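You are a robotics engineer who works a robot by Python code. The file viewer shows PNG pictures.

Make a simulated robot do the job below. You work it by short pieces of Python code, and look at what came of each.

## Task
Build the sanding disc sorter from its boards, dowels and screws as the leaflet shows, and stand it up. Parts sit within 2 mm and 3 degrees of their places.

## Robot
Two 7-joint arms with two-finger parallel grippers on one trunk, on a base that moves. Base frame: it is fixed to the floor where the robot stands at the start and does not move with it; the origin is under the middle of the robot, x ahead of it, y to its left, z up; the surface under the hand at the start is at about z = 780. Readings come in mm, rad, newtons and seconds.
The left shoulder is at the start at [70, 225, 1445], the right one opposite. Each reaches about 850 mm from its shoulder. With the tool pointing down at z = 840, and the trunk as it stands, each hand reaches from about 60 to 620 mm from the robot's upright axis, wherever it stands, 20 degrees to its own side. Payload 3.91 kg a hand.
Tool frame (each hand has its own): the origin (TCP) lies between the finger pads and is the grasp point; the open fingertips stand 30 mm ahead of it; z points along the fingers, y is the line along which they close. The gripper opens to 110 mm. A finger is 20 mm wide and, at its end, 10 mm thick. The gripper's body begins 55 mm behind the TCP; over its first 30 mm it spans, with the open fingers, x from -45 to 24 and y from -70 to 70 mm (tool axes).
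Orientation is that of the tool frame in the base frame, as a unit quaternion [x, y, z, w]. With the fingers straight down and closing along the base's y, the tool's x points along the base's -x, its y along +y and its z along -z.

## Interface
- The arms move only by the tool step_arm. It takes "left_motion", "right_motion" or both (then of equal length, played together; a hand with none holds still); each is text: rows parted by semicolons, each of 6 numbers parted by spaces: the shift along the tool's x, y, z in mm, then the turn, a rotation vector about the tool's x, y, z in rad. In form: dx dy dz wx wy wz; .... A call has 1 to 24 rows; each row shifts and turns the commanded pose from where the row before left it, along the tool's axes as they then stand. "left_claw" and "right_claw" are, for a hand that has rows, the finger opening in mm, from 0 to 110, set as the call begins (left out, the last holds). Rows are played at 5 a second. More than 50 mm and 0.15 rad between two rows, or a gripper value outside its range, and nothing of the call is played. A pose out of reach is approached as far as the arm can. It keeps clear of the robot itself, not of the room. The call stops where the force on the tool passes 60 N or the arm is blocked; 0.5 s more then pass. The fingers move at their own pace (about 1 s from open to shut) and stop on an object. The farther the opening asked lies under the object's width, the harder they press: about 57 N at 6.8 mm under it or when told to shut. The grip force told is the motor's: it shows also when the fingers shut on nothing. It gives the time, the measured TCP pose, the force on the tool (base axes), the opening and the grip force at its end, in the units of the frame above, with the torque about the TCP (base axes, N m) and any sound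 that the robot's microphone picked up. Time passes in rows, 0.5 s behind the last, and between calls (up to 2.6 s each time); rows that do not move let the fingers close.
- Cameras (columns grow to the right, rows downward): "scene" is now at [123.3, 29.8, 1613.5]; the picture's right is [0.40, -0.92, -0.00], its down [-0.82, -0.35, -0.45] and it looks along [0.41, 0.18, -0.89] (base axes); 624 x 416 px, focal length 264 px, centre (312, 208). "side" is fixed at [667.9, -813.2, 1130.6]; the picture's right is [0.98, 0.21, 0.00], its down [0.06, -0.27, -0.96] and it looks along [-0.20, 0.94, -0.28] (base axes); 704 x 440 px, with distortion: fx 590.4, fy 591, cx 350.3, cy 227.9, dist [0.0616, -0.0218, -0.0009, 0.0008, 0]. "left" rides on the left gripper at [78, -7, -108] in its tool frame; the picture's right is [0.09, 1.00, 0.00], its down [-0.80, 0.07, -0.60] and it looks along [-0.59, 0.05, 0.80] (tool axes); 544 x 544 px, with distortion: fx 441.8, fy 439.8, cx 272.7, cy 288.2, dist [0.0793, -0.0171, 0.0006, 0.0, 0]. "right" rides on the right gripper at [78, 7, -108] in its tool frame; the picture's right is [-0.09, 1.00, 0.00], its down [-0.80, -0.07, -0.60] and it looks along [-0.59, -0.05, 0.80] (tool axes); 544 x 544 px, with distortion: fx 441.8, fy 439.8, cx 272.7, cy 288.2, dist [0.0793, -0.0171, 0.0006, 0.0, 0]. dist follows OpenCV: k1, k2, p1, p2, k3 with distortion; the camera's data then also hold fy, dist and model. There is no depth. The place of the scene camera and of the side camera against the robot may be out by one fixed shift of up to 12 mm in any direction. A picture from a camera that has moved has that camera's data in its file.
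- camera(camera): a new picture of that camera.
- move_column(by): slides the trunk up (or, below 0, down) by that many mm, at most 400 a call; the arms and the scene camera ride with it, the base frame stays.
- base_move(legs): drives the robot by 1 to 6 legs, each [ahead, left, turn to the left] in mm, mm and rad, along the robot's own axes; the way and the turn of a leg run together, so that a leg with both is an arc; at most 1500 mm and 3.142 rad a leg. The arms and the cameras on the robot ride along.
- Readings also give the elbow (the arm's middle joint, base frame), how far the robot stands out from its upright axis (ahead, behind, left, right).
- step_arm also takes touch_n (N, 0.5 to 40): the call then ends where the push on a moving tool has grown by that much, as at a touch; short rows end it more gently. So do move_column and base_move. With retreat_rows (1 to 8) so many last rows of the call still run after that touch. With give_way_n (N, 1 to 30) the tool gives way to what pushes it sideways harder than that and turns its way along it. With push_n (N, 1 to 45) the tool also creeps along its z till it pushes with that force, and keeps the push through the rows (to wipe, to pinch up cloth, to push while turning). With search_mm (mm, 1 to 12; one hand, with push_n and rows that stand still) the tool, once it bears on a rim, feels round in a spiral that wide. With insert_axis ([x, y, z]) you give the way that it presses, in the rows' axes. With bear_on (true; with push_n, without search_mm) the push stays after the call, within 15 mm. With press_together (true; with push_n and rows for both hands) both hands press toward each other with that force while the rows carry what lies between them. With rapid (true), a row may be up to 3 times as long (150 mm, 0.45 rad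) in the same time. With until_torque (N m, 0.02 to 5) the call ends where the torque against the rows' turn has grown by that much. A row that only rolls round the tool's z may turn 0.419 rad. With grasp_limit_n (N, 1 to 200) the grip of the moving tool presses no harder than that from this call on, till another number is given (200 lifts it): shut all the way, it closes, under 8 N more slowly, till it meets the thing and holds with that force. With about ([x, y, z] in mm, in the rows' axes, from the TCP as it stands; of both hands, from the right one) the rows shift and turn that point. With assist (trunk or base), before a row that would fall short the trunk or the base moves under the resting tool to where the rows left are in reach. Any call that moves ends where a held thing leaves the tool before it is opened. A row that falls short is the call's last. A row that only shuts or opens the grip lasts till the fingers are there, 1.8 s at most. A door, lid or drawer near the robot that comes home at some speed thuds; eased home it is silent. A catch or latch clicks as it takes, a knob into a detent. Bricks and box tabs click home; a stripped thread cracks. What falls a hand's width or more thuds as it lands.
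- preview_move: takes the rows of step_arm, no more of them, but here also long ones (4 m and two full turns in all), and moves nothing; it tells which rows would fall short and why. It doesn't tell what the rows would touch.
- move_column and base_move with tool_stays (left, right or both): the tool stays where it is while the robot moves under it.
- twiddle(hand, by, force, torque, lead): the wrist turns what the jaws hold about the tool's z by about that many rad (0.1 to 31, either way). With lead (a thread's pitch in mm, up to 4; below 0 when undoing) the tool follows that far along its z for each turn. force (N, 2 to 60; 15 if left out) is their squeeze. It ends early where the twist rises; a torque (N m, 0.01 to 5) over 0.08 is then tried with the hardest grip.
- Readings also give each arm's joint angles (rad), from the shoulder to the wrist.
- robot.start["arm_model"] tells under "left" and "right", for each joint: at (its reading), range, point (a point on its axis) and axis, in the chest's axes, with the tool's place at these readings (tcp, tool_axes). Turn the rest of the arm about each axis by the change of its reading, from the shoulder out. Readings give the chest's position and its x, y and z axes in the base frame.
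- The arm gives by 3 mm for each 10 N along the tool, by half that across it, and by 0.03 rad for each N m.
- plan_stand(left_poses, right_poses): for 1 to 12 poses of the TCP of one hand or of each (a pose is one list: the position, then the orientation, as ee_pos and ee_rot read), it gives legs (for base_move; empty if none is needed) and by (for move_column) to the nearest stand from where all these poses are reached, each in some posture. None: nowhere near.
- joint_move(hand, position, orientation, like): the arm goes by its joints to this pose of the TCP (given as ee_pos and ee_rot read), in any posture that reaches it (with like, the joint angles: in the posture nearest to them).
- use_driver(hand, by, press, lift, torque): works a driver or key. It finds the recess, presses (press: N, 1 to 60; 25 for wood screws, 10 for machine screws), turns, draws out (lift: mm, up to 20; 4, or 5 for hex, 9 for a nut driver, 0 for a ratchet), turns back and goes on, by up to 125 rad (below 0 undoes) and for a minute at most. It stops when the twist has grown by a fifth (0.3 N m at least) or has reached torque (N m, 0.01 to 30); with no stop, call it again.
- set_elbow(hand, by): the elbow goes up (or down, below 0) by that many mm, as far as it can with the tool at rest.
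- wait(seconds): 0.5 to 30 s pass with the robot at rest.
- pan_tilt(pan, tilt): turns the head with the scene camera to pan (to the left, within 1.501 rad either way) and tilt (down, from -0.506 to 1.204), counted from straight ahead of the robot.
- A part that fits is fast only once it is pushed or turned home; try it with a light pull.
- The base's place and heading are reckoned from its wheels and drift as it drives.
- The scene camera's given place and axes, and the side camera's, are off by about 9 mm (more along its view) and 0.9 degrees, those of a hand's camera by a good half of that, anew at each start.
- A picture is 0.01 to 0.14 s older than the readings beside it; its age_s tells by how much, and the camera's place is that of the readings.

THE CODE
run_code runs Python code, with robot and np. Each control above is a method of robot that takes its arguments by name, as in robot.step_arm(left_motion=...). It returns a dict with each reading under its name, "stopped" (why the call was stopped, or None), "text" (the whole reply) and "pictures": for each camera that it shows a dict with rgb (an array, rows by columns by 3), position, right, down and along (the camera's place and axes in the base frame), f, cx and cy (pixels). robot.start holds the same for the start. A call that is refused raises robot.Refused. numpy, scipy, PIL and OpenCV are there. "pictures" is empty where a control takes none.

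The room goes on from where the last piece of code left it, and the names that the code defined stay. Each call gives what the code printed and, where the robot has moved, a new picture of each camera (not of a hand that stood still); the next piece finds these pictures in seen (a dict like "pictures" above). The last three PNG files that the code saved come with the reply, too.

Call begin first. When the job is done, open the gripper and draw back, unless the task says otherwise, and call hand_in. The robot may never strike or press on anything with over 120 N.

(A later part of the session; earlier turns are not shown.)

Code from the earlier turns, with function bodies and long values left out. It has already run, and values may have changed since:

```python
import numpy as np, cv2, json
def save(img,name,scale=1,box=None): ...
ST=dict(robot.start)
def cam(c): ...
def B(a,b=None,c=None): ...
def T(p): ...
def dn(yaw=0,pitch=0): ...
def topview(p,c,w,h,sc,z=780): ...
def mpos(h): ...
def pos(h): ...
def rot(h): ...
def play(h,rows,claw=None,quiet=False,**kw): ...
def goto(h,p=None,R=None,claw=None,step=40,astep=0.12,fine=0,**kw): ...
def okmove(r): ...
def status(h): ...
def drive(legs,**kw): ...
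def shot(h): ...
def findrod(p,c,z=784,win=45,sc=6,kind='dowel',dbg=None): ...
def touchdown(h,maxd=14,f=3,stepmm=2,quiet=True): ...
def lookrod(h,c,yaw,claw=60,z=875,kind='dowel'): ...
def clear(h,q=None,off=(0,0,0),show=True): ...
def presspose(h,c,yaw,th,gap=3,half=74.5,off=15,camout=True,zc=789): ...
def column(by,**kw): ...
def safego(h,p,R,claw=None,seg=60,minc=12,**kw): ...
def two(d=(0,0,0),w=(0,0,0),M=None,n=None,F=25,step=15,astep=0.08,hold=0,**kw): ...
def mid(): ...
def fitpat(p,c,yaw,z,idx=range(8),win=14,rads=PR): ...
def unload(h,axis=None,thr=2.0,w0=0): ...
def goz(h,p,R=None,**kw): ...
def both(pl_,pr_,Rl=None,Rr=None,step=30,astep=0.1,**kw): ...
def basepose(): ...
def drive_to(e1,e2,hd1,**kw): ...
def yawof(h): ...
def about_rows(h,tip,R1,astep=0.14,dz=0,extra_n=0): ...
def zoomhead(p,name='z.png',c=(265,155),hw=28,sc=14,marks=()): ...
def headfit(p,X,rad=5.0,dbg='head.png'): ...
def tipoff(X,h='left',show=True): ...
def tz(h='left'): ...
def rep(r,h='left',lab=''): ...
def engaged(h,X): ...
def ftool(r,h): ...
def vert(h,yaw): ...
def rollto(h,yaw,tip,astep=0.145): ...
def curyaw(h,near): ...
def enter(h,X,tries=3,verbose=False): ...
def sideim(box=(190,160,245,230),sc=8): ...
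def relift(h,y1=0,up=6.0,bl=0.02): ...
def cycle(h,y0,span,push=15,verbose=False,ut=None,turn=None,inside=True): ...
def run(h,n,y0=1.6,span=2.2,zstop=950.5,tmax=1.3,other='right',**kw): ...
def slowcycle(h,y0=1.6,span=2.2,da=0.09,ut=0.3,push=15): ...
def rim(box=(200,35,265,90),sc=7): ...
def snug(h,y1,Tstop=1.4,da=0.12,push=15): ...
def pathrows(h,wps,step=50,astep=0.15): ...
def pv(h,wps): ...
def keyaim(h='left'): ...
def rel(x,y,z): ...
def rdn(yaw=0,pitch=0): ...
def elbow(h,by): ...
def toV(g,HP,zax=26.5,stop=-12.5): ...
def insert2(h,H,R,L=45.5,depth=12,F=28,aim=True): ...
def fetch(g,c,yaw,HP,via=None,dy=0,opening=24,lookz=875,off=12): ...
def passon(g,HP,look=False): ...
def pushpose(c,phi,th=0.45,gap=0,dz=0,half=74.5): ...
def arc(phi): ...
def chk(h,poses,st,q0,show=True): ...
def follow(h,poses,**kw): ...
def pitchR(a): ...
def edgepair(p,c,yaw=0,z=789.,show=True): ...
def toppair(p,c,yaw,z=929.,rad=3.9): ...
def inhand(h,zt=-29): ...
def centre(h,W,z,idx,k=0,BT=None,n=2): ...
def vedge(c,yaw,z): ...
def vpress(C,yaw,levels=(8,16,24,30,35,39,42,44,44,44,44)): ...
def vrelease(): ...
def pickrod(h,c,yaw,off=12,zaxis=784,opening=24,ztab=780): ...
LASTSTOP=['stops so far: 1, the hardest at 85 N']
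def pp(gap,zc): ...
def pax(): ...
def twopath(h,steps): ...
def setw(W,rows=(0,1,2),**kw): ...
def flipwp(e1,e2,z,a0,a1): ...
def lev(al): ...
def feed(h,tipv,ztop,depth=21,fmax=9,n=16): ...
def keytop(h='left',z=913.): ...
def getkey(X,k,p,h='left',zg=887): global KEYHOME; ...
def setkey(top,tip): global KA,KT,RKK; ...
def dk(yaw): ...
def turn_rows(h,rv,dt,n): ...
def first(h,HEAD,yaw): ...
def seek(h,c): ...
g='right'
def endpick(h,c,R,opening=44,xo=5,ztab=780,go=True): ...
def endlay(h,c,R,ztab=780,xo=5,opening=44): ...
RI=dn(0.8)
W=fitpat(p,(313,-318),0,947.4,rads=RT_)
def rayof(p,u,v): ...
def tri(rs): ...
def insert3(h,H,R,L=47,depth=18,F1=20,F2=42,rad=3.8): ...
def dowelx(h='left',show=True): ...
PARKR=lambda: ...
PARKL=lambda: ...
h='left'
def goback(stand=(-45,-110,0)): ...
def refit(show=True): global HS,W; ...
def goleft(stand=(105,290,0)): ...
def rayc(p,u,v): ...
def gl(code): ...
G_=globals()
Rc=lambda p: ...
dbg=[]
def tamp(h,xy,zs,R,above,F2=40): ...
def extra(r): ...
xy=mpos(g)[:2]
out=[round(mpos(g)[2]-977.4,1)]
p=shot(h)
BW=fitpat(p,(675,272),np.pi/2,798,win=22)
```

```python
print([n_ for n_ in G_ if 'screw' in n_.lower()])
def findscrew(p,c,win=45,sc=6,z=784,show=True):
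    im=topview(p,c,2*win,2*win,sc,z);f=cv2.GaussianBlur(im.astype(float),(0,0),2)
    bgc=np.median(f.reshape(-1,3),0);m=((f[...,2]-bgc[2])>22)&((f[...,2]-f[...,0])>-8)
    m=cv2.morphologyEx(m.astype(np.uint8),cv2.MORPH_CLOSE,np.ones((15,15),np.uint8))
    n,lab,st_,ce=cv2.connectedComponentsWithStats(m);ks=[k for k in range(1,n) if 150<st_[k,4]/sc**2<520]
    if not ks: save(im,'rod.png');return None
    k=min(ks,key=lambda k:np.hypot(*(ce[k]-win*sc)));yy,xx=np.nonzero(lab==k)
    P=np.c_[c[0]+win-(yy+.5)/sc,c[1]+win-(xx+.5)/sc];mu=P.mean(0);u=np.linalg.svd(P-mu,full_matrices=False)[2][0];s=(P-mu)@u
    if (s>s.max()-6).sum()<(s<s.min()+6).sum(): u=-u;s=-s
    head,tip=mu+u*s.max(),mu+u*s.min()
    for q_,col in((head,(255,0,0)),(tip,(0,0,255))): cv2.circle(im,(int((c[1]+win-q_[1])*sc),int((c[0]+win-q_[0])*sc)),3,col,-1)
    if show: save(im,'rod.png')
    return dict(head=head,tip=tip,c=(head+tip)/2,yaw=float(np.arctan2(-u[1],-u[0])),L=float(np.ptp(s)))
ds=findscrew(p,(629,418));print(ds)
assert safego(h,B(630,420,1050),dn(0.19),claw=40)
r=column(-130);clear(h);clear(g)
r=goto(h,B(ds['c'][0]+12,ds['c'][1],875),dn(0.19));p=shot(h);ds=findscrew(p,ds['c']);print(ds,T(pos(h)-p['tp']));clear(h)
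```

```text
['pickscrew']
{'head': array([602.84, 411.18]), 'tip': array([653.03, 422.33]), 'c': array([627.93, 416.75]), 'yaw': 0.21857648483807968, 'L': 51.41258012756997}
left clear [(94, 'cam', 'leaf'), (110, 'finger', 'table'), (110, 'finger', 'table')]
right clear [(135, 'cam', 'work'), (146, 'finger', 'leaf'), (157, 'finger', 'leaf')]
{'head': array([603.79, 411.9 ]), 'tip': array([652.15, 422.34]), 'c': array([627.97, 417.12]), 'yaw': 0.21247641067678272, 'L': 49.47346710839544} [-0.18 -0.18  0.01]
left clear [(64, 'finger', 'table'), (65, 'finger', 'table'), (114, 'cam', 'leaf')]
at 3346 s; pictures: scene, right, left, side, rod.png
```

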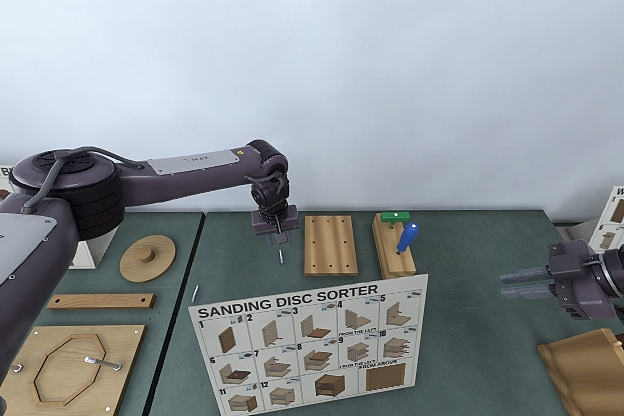

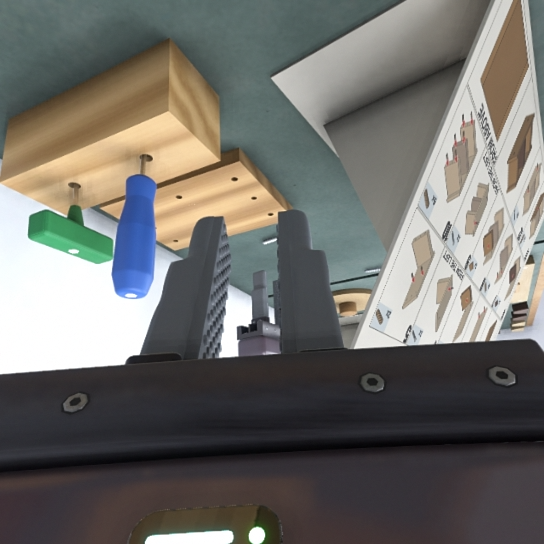

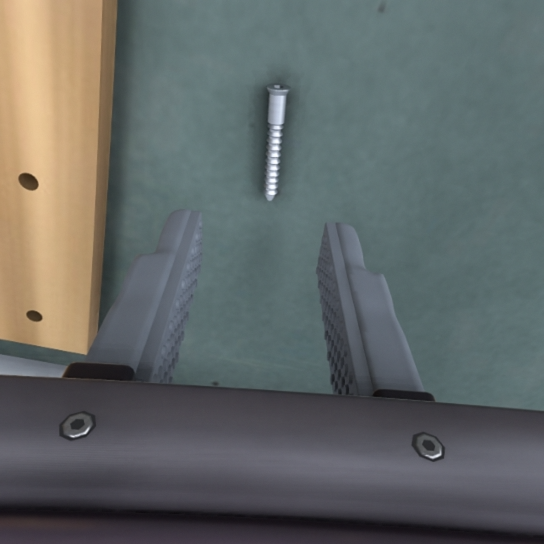

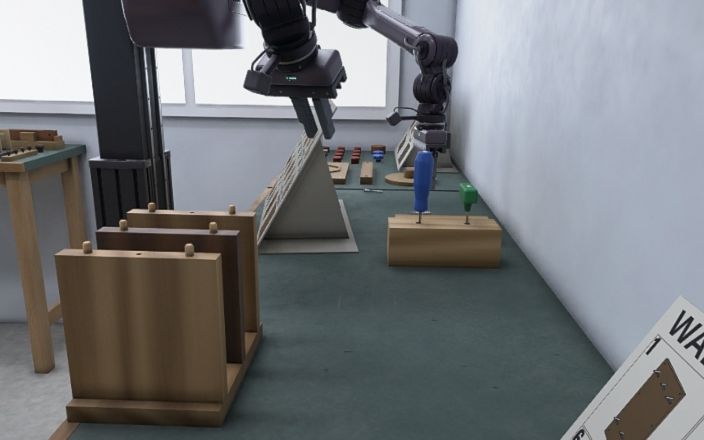

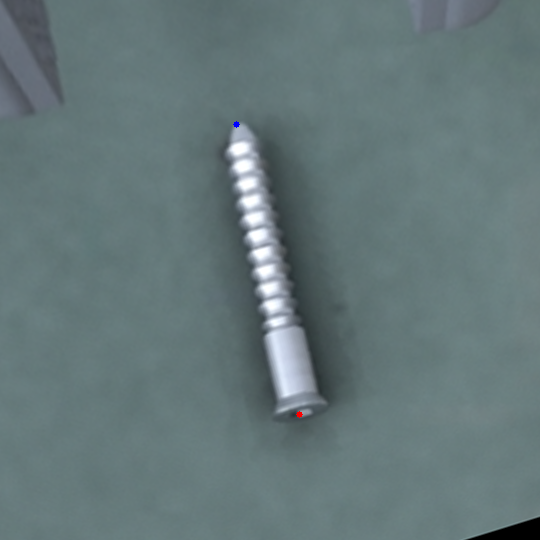

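```python
assert pickrod(h,ds['head'],ds['yaw'],off=-14)
assert 4<ST['left_finger_gap']<9
Rs_=dn(0.0)
assert safego(h,B(590,570,860),Rs_)
r=goz(h,B(590,570,816),Rs_,step=15)
r=touchdown(h,9,2.5,1.0);print(r['stopped'] is not None,T(mpos(h)))
r=play(h,[[0,0,-0.3,0,0,0]]+[[0]*6]*2,claw=10)
r=play(h,[[0]*6]*2,claw=24)
r=play(h,[[0,0,-10,0,0,0],[0,0,-25,0,0,0],[0,0,-30,0,0,0]])
p=shot(h);print(findscrew(p,(600,570)))
```

```text
touch True [617.88 415.15 809.7 ] [-0.48 -0.43  0.4 ]
gap 5.2 56.7 [-0.18 -0.48  0.6 ]
gap 5.2
True [589.4  568.61 811.2 ]
{'head': array([576.93, 568.57]), 'tip': array([624.25, 569.02]), 'c': array([600.59, 568.8 ]), 'yaw': 0.009490962368040265, 'L': 47.31696526483783}
at 3362 s; pictures: scene, left, side, rod.png
```

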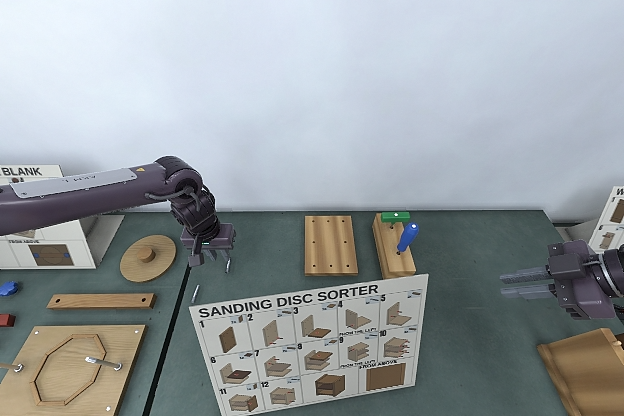

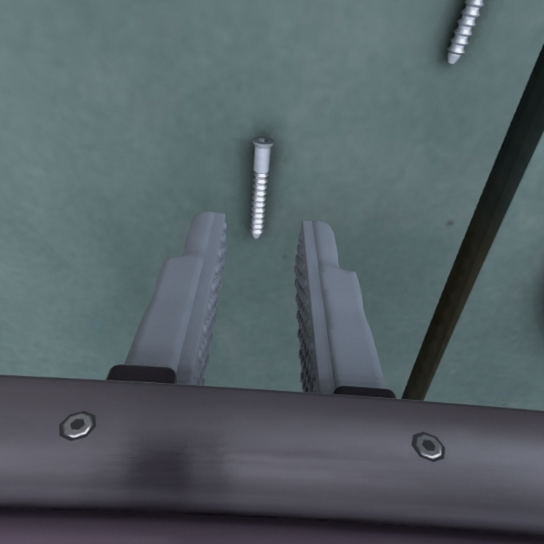

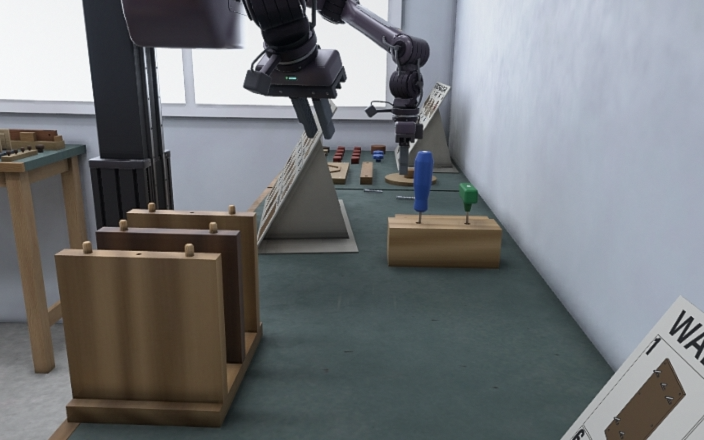

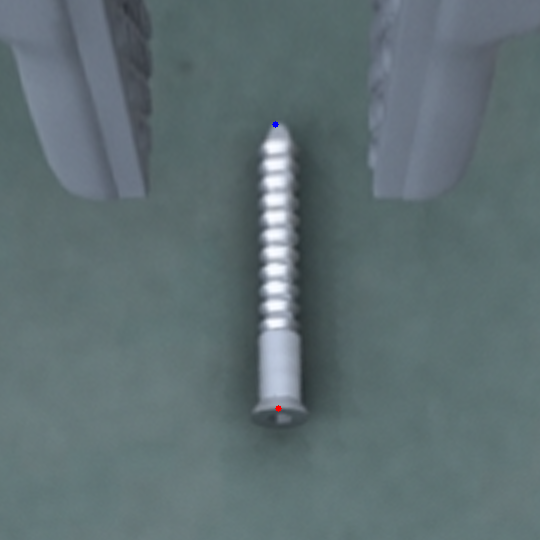

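```python
phi=np.pi/2+0.005
t0,Rp=pushpose(BW[0],phi,gap=10)
print(T(t0))
c_,hd_=basepose()
o=chk(h,[(B(660,300,940),Rp),(t0+B(0,25,60),Rp),(t0,Rp),(t0+B(0,110,0),Rp)],(c_[0],c_[1],hd_,0),ST['left_joint angles'])
print(pv(h,[(B(660,300,940),Rp),(t0+B(0,25,60),Rp),(t0,Rp),(t0+B(0,110,0),Rp)]))
assert safego(h,B(640,450,930),dn(-0.8,0.2))
assert safego(h,B(660,300,930),Rp,claw=110)
assert safego(h,t0+B(0,15,50),Rp)
r=goz(h,t0+B(0,0,30),Rp);status(h);clear(h)
```

```text
[669.75 185.91 815.36]
   [660. 300. 940.] [ 1.54  0.2  -2.04  1.2  -0.7   0.35  1.14] 0 0.0 (71, 'body', 'wall')
   [670. 211. 875.] [ 1.35 -0.19 -2.15  0.68 -0.62  0.47  1.16] 0 0.0 (55, 'finger', 'block')
   [670. 186. 815.] [ 1.14 -0.4  -2.57  0.29 -0.29  0.68  1.45] 4 0.02 (41, 'body', 'green')
   [670. 296. 815.] [ 1.36 -0.07 -2.52  0.8  -0.2   0.54  1.4 ] 0 0.0 (61, 'body', 'wall')
left hand would fall short: row 3 (row 3: the arm would meet the robot's body; short by 28.0 mm and 0.0 rad; another posture of the arm reaches the last pose; with assist the robot looks for a place from which the rows are in reach)
left T [669.81 186.   845.32] q [1.23, -0.333, -2.217, 0.424, -0.606, 0.543, 1.134] elb [ 436.  451. 1215.] F [-1.3 -0.5  0.8] M [-0.01 -0.01  0.01] gap 109.9 0.0
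left clear [(35, 'finger', 'block'), (35, 'finger', 'block'), (37, 'finger', 'table')]
at 3375 s; pictures: scene, left, side
```

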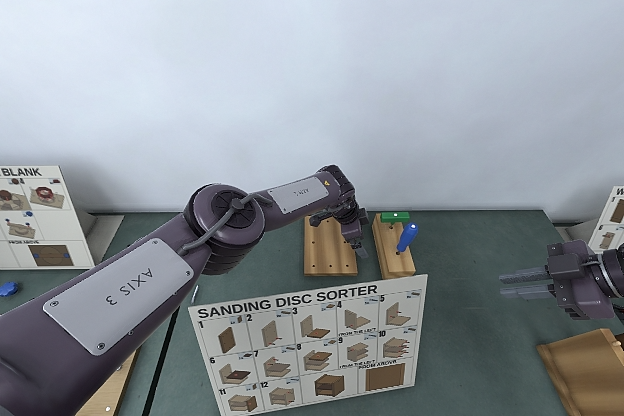

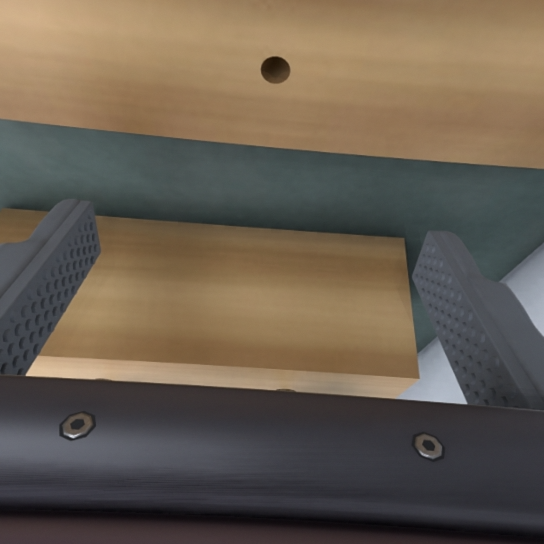

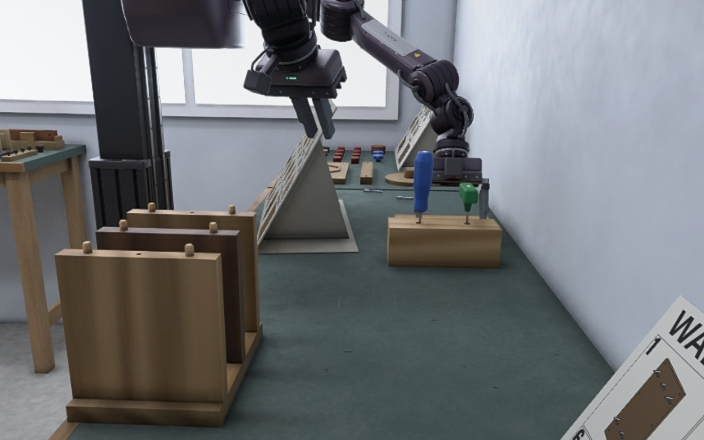

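```python
r=column(-60,tool_stays='both');status(h);clear(h);clear(g)
print(pv(h,[(t0,Rp),(t0+B(0,110,0),Rp)]))
r=goto(h,t0,Rp,step=10,touch_n=4);print(extra(r));r=goto(h,t0,Rp);status(h);assert okmove(r)
r=goto(h,t0+B(-6,112,0),Rp,step=7);status(h);print(extra(r))
r=goto(h,pos(h)+B(0,-10,0),Rp);r=goto(h,pos(h)+B(0,0,45),Rp)
assert safego(h,B(660,470,950),dn(-np.pi/2,0.1))
p=shot(h);BW=fitpat(p,(667,375),np.pi/2,798,win=22);print(BW)
```

```text
left T [669.01 185.84 846.6 ] q [1.414, -0.188, -2.084, 0.757, -0.686, 0.431, 1.185] elb [ 464.  488. 1205.] F [-0.2  0.5 -0.5] M [0. 0. 0.] gap 109.9 0.0
left clear [(34, 'finger', 'block'), (34, 'finger', 'block'), (39, 'finger', 'table')]
right clear [(135, 'cam', 'work'), (146, 'finger', 'leaf'), (157, 'finger', 'leaf')]
every row is in reach
[]
left T [669.67 186.5  815.41] q [1.328, -0.253, -2.135, 0.609, -0.651, 0.471, 1.15] elb [ 454.  472. 1178.] F [-0.1  0.5  0.5] M [0.   0.01 0.02] gap 109.9 0.1
left T [663.87 297.86 815.6 ] q [1.414, 0.136, -2.096, 1.049, -0.614, 0.351, 1.087] elb [ 471.  583. 1204.] F [-0.4 -1.8  0.7] M [-0.03 -0.02  0.01] gap 109.9 0.0
[]
pattern n=8 [663.58 375.15] yaw 1.5800 res 0.37 scale 1.0038
(array([663.58, 375.15]), np.float64(1.580036118267847))
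at 3388 s; pictures: scene, left, side
```

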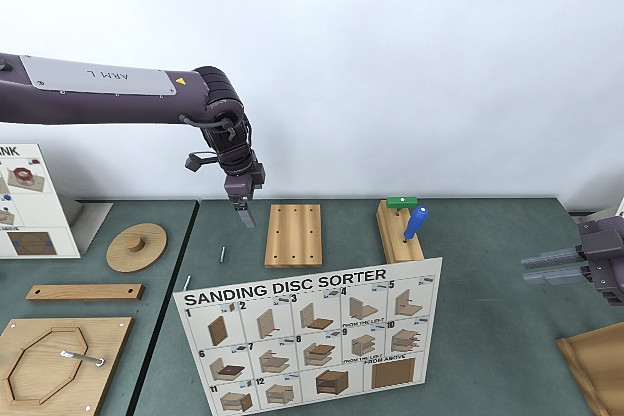

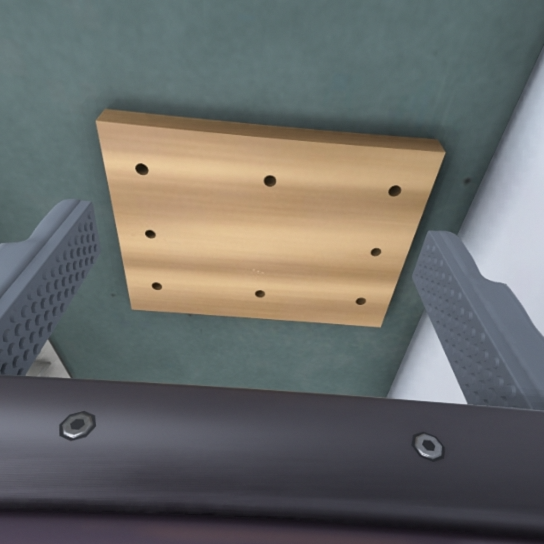

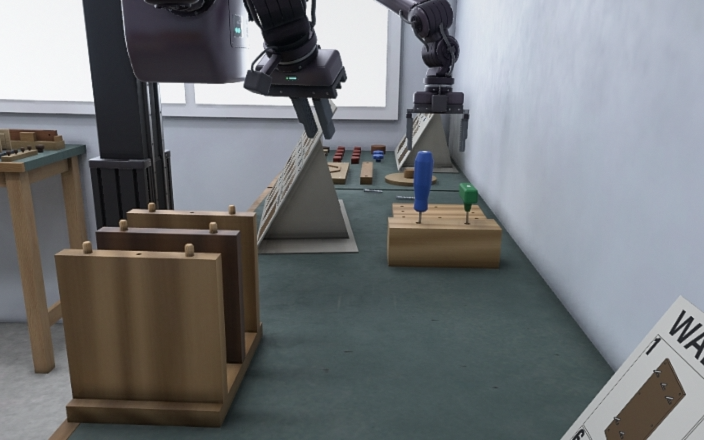

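```python
c_,hd_=basepose();yb=BW[1]-np.pi/2
PP={hh:presspose(hh,BW[0],yb,0.22) for hh in('left','right')}
for hh in('left','right'):
    p_,R_=PP[hh];print(hh)
    o=chk(hh,[(p_+[0,0,120],R_),(p_,R_)],(c_[0],c_[1],hd_,0),ST[hh+'_joint angles'] if hh=='left' else [1.4,0.5,-1.9,1.3,-0.9,0.3,0.8])
    q_=o[-1][0]
    o=chk(hh,[(p_+[0,0,250],R_)],(c_[0],c_[1],hd_,190),q_)
    for st in [(-10,10,-0.8,190),(-30,60,-0.9,190)]:
        print(' at',st)
        o2=chk(hh,[presspose(hh,(415,-350),st[2],0.22,zc=1040),presspose(hh,(360,-335),-1.2,0.22,zc=1030),presspose(hh,(312,-319),-np.pi/2,0.22,zc=1020),presspose(hh,(312,-319),-np.pi/2,0.22,zc=968)],st,o[-1][0])
```

```text
left
   [672. 463. 934.] [ 1.86  0.39 -2.23  1.55 -0.94  0.08  1.16] 0 0.0 (64, 'finger', 'wall')
   [672. 463. 814.] [ 1.6   0.3  -2.31  1.34 -0.76 -0.01  1.11] 0 0.0 (64, 'finger', 'wall')
   [ 672.  463. 1064.] [ 1.74  0.35 -2.27  1.46 -0.85  0.02  1.14] 0 0.0 (64, 'finger', 'wall')
 at (-10, 10, -0.8, 190)
   [ 485. -295. 1065.] [ 1.75  0.38 -2.28  1.47 -0.84  0.03  1.11] 0 0.0 (91, 'finger', 'work')
   [ 445. -312. 1055.] [ 1.76  0.32 -2.33  1.5  -0.72  0.06  0.81] 0 0.0 (72, 'finger', 'work')
   [ 400. -328. 1045.] [ 1.76  0.23 -2.37  1.51 -0.63  0.11  0.55] 0 0.0 (57, 'finger', 'work')
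   [ 400. -328.  993.] [ 1.63  0.19 -2.41  1.39 -0.56  0.08  0.52] 0 0.0 (16, 'finger', 'work')
 at (-30, 60, -0.9, 190)
   [ 490. -303. 1065.] [ 1.73  0.38 -2.32  1.29 -0.8   0.14  0.99] 0 0.0 (97, 'finger', 'work')
   [ 445. -312. 1055.] [ 1.74  0.34 -2.36  1.36 -0.72  0.14  0.8 ] 0 0.0 (72, 'finger', 'work')
   [ 400. -328. 1045.] [ 1.74  0.26 -2.4   1.37 -0.62  0.19  0.54] 0 0.0 (57, 'finger', 'work')
   [ 400. -328.  993.] [ 1.61  0.21 -2.43  1.25 -0.56  0.17  0.52] 0 0.0 (16, 'finger', 'work')
right
   [674. 287. 934.] [ 1.66  0.24 -1.92  1.37 -1.17 -0.05  1.13] 0 0.0 (75, 'body', 'wall')
   [674. 287. 814.] [ 1.44  0.16 -2.04  1.16 -0.96 -0.12  1.04] 0 0.0 (53, 'cam', 'green')
   [ 674.  287. 1064.] [ 1.56  0.21 -1.98  1.28 -1.07 -0.1   1.09] 0 0.0 (75, 'body', 'wall')
 at (-10, 10, -0.8, 190)
   [ 358. -418. 1065.] [ 1.55  0.17 -1.97  1.25 -1.08 -0.09  1.11] 0 0.0 (82, 'finger', 'work')
   [ 281. -376. 1055.] [ 1.51  0.29 -1.94  1.58 -1.22 -0.28  1.7 ] 0 0.0 (75, 'finger', 'work')
   [ 224. -328. 1045.] [ 1.46  0.29 -1.92  1.76 -1.36 -0.35  2.27] 0 0.0 (64, 'finger', 'work')
   [ 224. -328.  993.] [ 1.37  0.26 -1.99  1.65 -1.24 -0.41  2.19] 0 0.0 (15, 'finger', 'work')
 at (-30, 60, -0.9, 190)
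   [ 352. -412. 1065.] [ 1.51 -0.06 -2.01  0.88 -1.08  0.04  1.01] 0 0.0 (82, 'finger', 'work')
   [ 281. -376. 1055.] [ 1.51  0.14 -1.95  1.29 -1.17 -0.17  1.48] 0 0.0 (75, 'finger', 'work')
   [ 224. -328. 1045.] [ 1.46  0.2  -1.91  1.53 -1.3  -0.29  2.02] 0 0.0 (64, 'finger', 'work')
   [ 224. -328.  993.] [ 1.38  0.16 -1.97  1.42 -1.2  -0.33  1.96] 0 0.0 (15, 'finger', 'work')
at 3388 s; pictures: none, as the robot has not moved
```

```python
r=column(ST['trunk travel left (down, up)'][1])
assert safego(g,B(560,60,1190),dn(1.4,0.4),claw=18)
PP={hh:presspose(hh,BW[0],yb,0.22,gap=4) for hh in('left','right')}
assert safego(h,PP['left'][0]+B(0,15,320),PP['left'][1],claw=18)
assert safego(g,PP['right'][0]+B(0,-10,320),PP['right'][1])
r=column(-180);clear(h);clear(g)
r=both(PP['left'][0]+[0,0,60],PP['right'][0]+[0,0,60],PP['left'][1],PP['right'][1],step=25);assert okmove(r)
r=both(PP['left'][0]+[0,0,30],PP['right'][0]+[0,0,30],PP['left'][1],PP['right'][1],step=15)
status(h);status(g);clear(h);clear(g)
for hh in('left','right'):
    p=shot(hh);w=fitpat(p,BW[0],BW[1],798);print(hh,w,T(pos(hh)-p['tp']))
```

```text
left clear [(79, 'body', 'wall'), (111, 'finger', 'wall'), (117, 'neck', 'wall')]
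right clear [(78, 'body', 'wall'), (109, 'finger', 'wall'), (115, 'neck', 'wall')]
left T [672.32 463.62 843.36] q [1.578, 0.37, -2.15, 1.386, -0.892, -0.091, 1.056] elb [ 465.  653. 1261.] F [-0.1  0.4  0.6] M [0.   0.01 0.01] gap 18.3 0.1
right T [673.57 285.97 843.69] q [1.401, 0.236, -1.862, 1.223, -1.08, -0.234, 0.986] elb [ 471.   61. 1206.] F [ 0.3 -0.   1. ] M [0.03 0.   0.02] gap 18.0 0.0
left clear [(29, 'finger', 'table'), (36, 'finger', 'table'), (78, 'body', 'wall')]
right clear [(29, 'finger', 'table'), (36, 'finger', 'table'), (64, 'cam', 'green')]
holes 1
left None [-0.89  1.1   0.12]
pattern n=2 [663.58 372.99] yaw 1.5765 res 0.13 scale 0.9983
right (array([663.58, 372.99]), np.float64(1.576544272890978)) [0.3  0.4  0.08]
at 3408 s; pictures: scene, right, left, side
```

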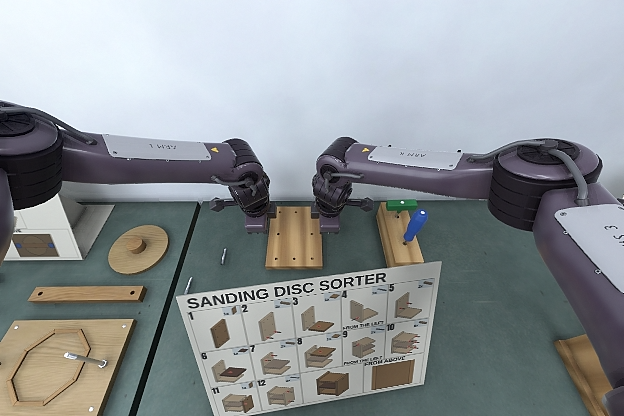

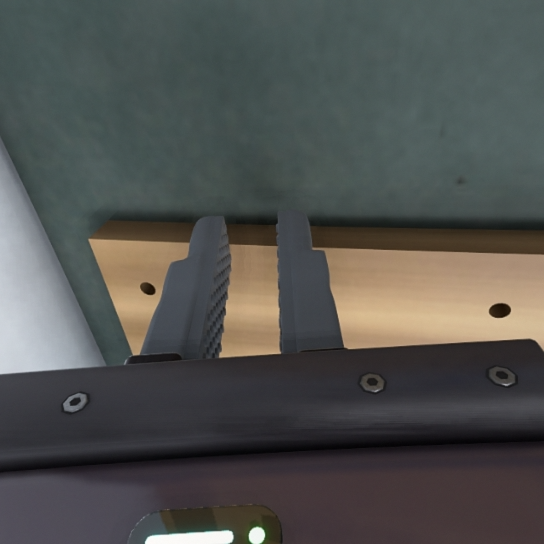

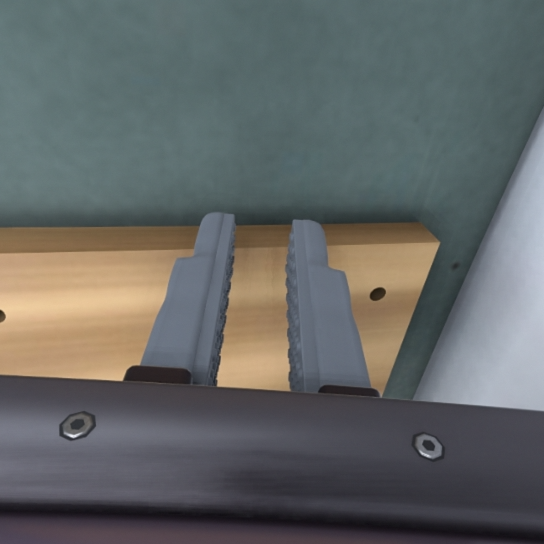

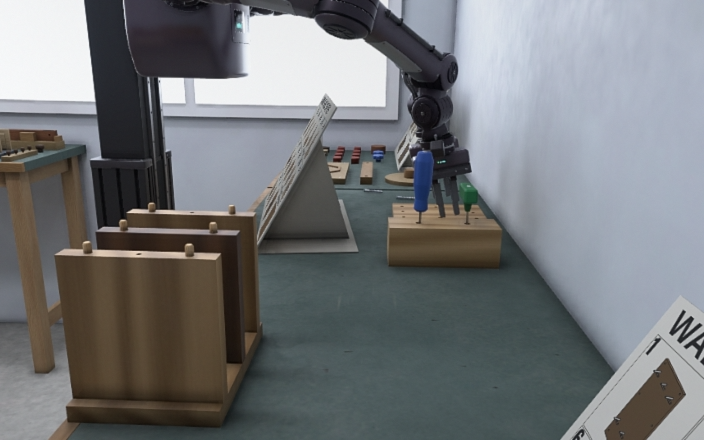

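```python
for hh,dy_ in(('left',0.5),('right',-2.0)):
    t=PP[hh][0]+B(0,dy_,4)
    r=goto(hh,t+[0,0,20],PP[hh][1])
    r=goto(hh,t,PP[hh][1],step=7,touch_n=3.5);assert not r['stopped'],T(mpos(hh))
    r=touchdown(hh,9,3,1.0);print(hh,r['stopped'] is not None,T(mpos(hh)),T(PP[hh][0]))
    r=play(hh,[np.r_[rot(hh).T@[0,0,0.8],0,0,0]])
r=two(n=6,F=12)
r=two(n=4,F=22)
r=two(n=4,F=30)
r=two(d=(0,0,15),F=30,step=4,hold=2)
```

```text
left True [673.26 463.41 813.9 ] [672.19 464.23 813.89]
right True [674.06 283.74 813.9 ] [673.84 286.24 813.89]
L [672.7  459.45 814.2 ] [-1.3 12.1  1.7] R [673.42 289.62 813.5 ] [ -2.6 -11.1   2.1] sep 169.8
L [672.65 459.15 814.4 ] [-0.4 22.4  4. ] R [673.55 289.8  813.6 ] [ -3.6 -23.3   4.1] sep 169.4
L [672.82 458.92 814.4 ] [-2.2 29.3  5.7] R [673.89 290.05 813.6 ] [ -2.8 -29.4   4.6] sep 168.9
L [674.38 457.95 827.  ] [ 0.9 29.7 -2.3] R [675.41 288.79 825.3 ] [  0.3 -28.9  -1.6] sep 169.2
at 3422 s; pictures: scene, right, left, side
```

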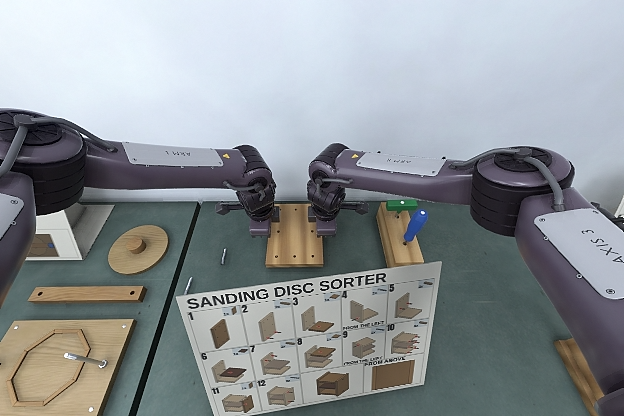

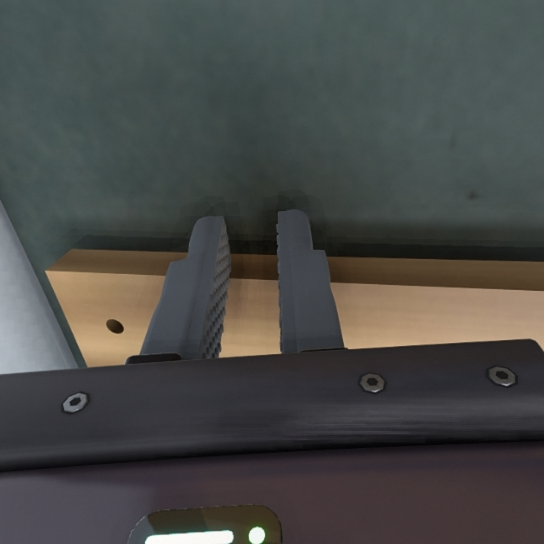

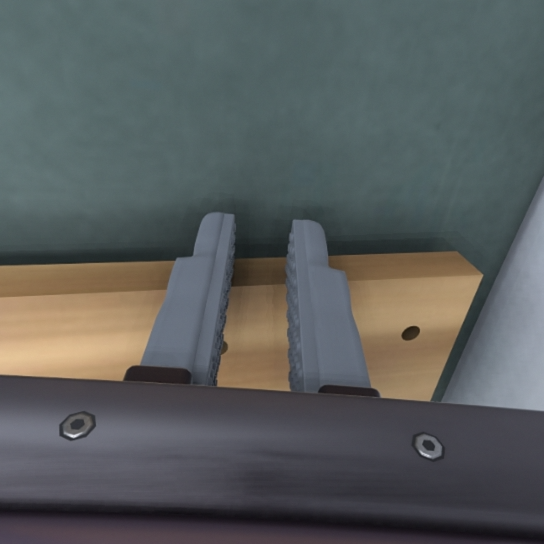

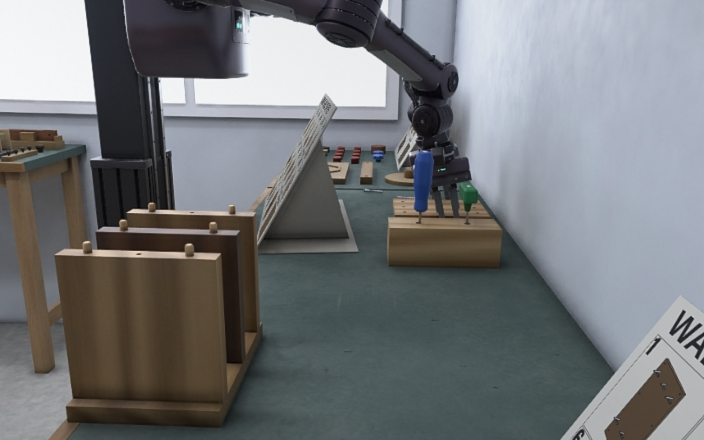

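```python
REF={hh:cam(hh)['rgb'].copy() for hh in('left','right')}
def slipview():
    ims=[]
    for hh in('left','right'):
        a=REF[hh][200:380].astype(float);b=cam(hh)['rgb'][200:380].astype(float);ims.append(((a+b)/2).astype(np.uint8))
    save(np.vstack(ims),'z.png',1.6)
r=two(d=(0,0,65),F=30,step=10,hold=1)
r=column(ST['trunk travel left (down, up)'][1]);status(h);status(g);print(T(mid()))
slipview()
```

```text
L [672.08 458.13 892.7 ] [ 0.3 29.  -2.5] R [673.57 290.51 890.2 ] [ -0.9 -29.4  -2.2] sep 167.6
left T [ 673.62  457.67 1070.  ] q [1.641, 0.384, -2.068, 1.445, -1.042, -0.094, 1.084] elb [ 460.  654. 1457.] F [-0.1 30.5 -1.8] M [ 0.57 -0.   -0.1 ] gap 18.1 0.0
right T [ 675.04  290.87 1070.1 ] q [1.457, 0.227, -1.787, 1.26, -1.23, -0.244, 1.03] elb [ 474.   61. 1404.] F [ -0.4 -30.2  -2.2] M [-0.47 -0.04  0.21] gap 18.1 0.8
[ 679.8   374.28 1045.17]
at 3426 s; pictures: scene, right, left, side, z.png
```

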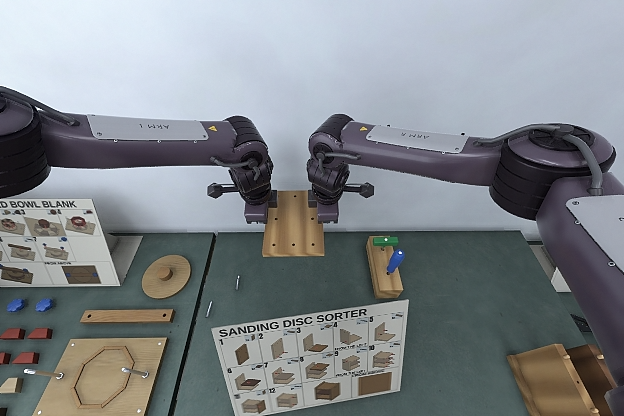

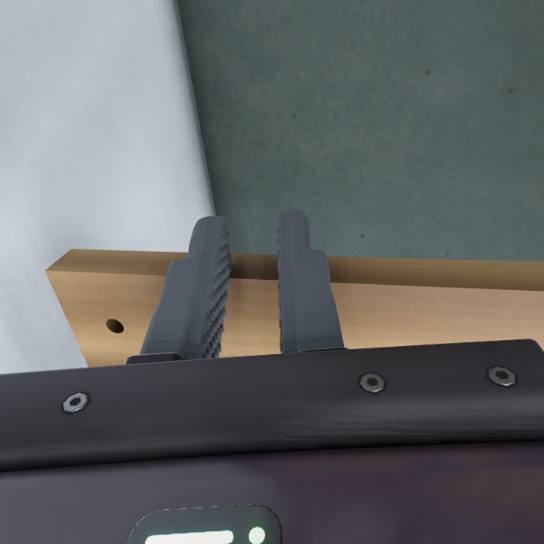

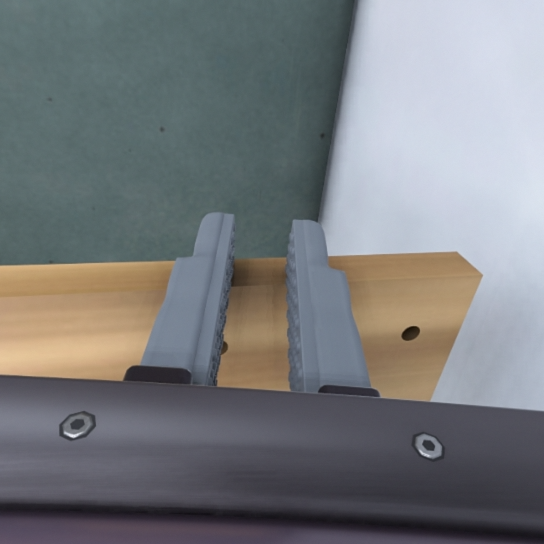

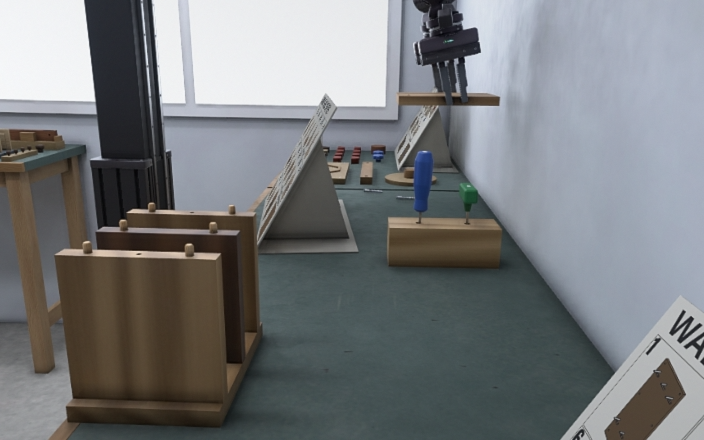

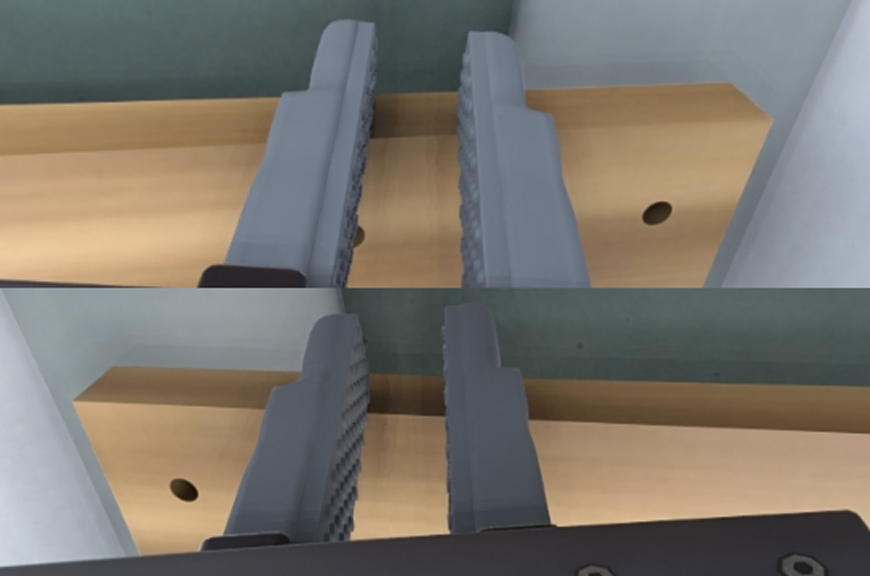

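```python
r=drive_to(85,-120,0);print(T(mid()));clear(h);clear(g);status(h);status(g)
r=drive_to(-30,-120,0);print(T(mid()));clear(h);clear(g)
slipview()
```

```text
base [  85.67 -110.78] hd 0.003 []
[ 656.07  -70.18 1047.38]
left clear [(98, 'finger', 'blue'), (103, 'body', 'wall'), (113, 'finger', 'blue')]
right clear [(101, 'body', 'wall'), (132, 'finger', 'wall'), (138, 'neck', 'wall')]
left T [ 650.62   13.92 1071.9 ] q [1.642, 0.386, -2.068, 1.449, -1.044, -0.096, 1.086] elb [ 439.  212. 1457.] F [ 1.  29.6 -1.7] M [ 0.57 -0.07 -0.05] gap 18.1 0.0
right T [ 650.5  -154.24 1072.6 ] q [1.459, 0.227, -1.787, 1.264, -1.23, -0.246, 1.031] elb [ 448. -384. 1407.] F [  0.1 -29.5  -1.9] M [-0.51  0.03  0.13] gap 18.0 1.2
base [ -30.1  -119.28] hd 0.001 []
[ 539.66  -82.25 1048.49]
left clear [(122, 'finger', 'blue'), (129, 'finger', 'leaf'), (131, 'finger', 'blue')]
right clear [(169, 'finger', 'work'), (186, 'body', 'work'), (197, 'finger', 'work')]
at 3432 s; pictures: scene, right, left, side, z.png
```

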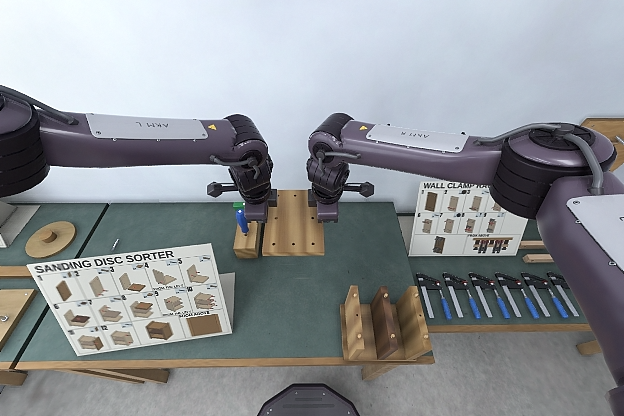

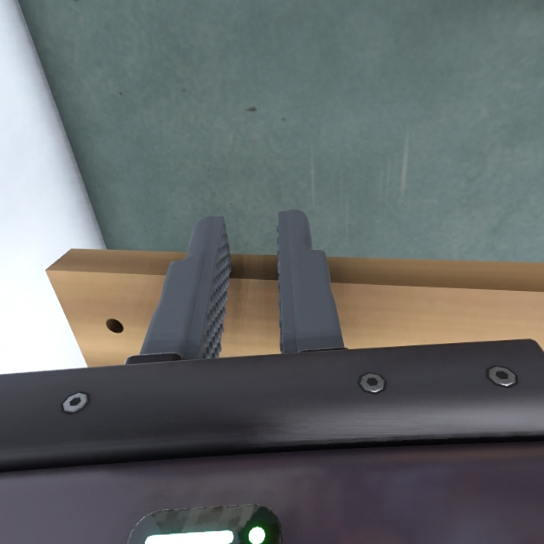

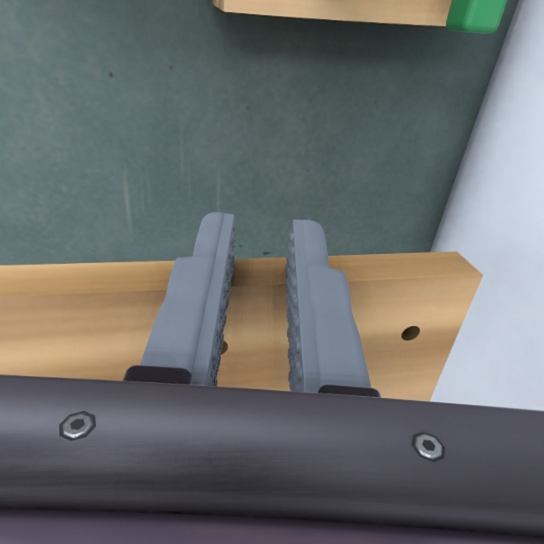

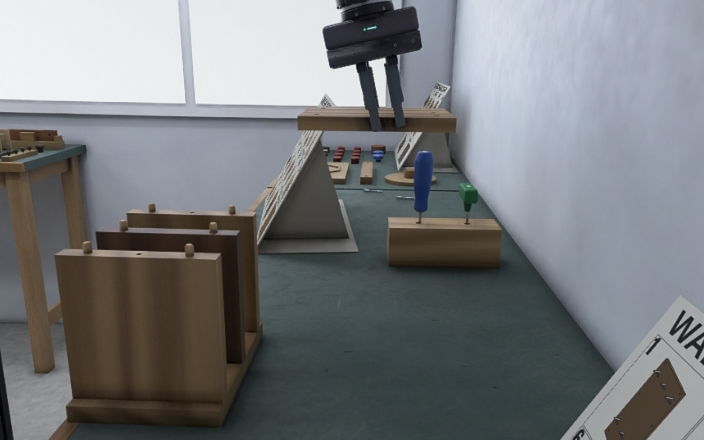

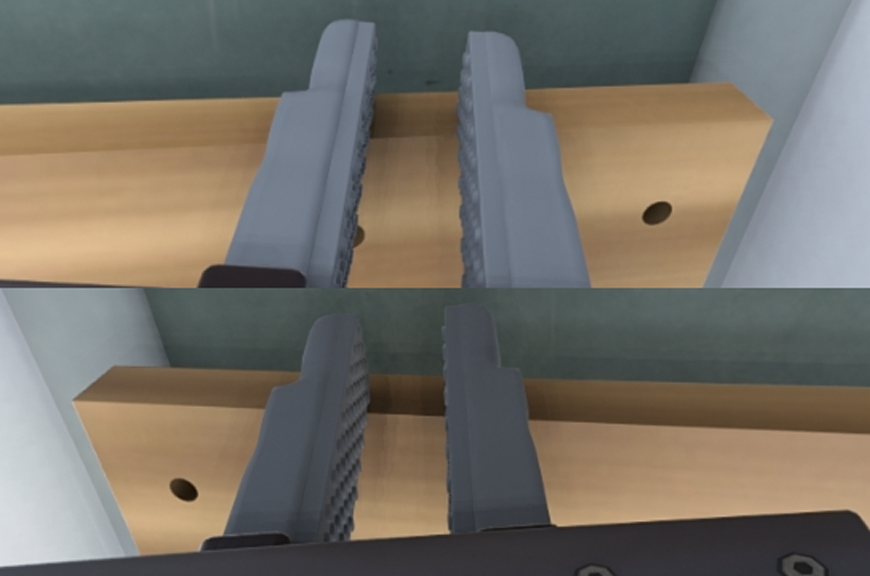

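```python
r=drive([[0,0,-0.4]]);print(T(mid()))
r=drive_to(-20,15,-0.8);print(T(mid()));clear(h);clear(g)
def bpose():
    ax=T(pax());yw=np.arctan2(ax[1],ax[0])-np.pi/2;m=T(mid());return m[:2]-15*np.array([np.cos(yw),np.sin(yw)]),yw,m[2]
c0,y0_,z0_=bpose();print(c0,y0_,z0_)
tgt=np.array(W[0])
for k_ in range(2):
    c0,y0_,z0_=bpose();fr=0.5 if k_==0 else 1.0
    M_=B(c0[0],c0[1],z0_);d_=B(*(tgt-c0),0)*fr
    r=two(d=d_,w=(0,0,(-np.pi/2+W[1]-y0_)*fr),M=M_,F=30,step=8,astep=0.04,hold=1);assert okmove(r)
    print(bpose())
status(h);status(g);slipview()
```

```text
base [ -28.65 -123.37] hd -0.398 []
[ 513.64 -305.42 1048.58]
base [-22.64  13.81] hd -0.792 []
[ 408.64 -365.54 1049.92]
left clear [(116, 'finger', 'work'), (133, 'finger', 'work'), (159, 'body', 'work')]
right clear [(94, 'finger', 'work'), (105, 'finger', 'work'), (158, 'body', 'work')]
[ 398.09 -354.87] -0.7906458636537317 1049.92385779567
L [ 430.41 -306.46 1080.6 ] [29.1 10.2 -0.2] R [ 277.45 -373.95 1075.1 ] [-28.4 -11.3  -1.9] sep 167.3
(array([ 350.  , -331.61]), np.float64(-1.155258747152134), np.float64(1052.9925960126996))
L [ 395.77 -322.08 1084.5 ] [29.9 -2.  -1.6] R [ 227.74 -321.78 1074.4 ] [-30.2   1.   -1.9] sep 168.3
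(array([ 311.86, -312.46]), np.float64(-1.5726044025819237), np.float64(1054.5982320522237))
left T [ 395.77 -322.08 1084.5 ] q [1.712, 0.384, -2.114, 1.609, -0.873, -0.047, 0.433] elb [ 453.  -12. 1477.] F [29.9 -2.  -1.6] M [ 0.05 -0.81  0.13] gap 18.1 0.3
right T [ 227.74 -321.78 1074.4 ] q [1.438, 0.288, -1.785, 1.744, -1.501, -0.291, 2.279] elb [  23. -447. 1404.] F [-30.2   1.   -1.9] M [-0.05  0.55  0.17] gap 18.0 0.1
at 3442 s; pictures: scene, right, left, side, z.png
```

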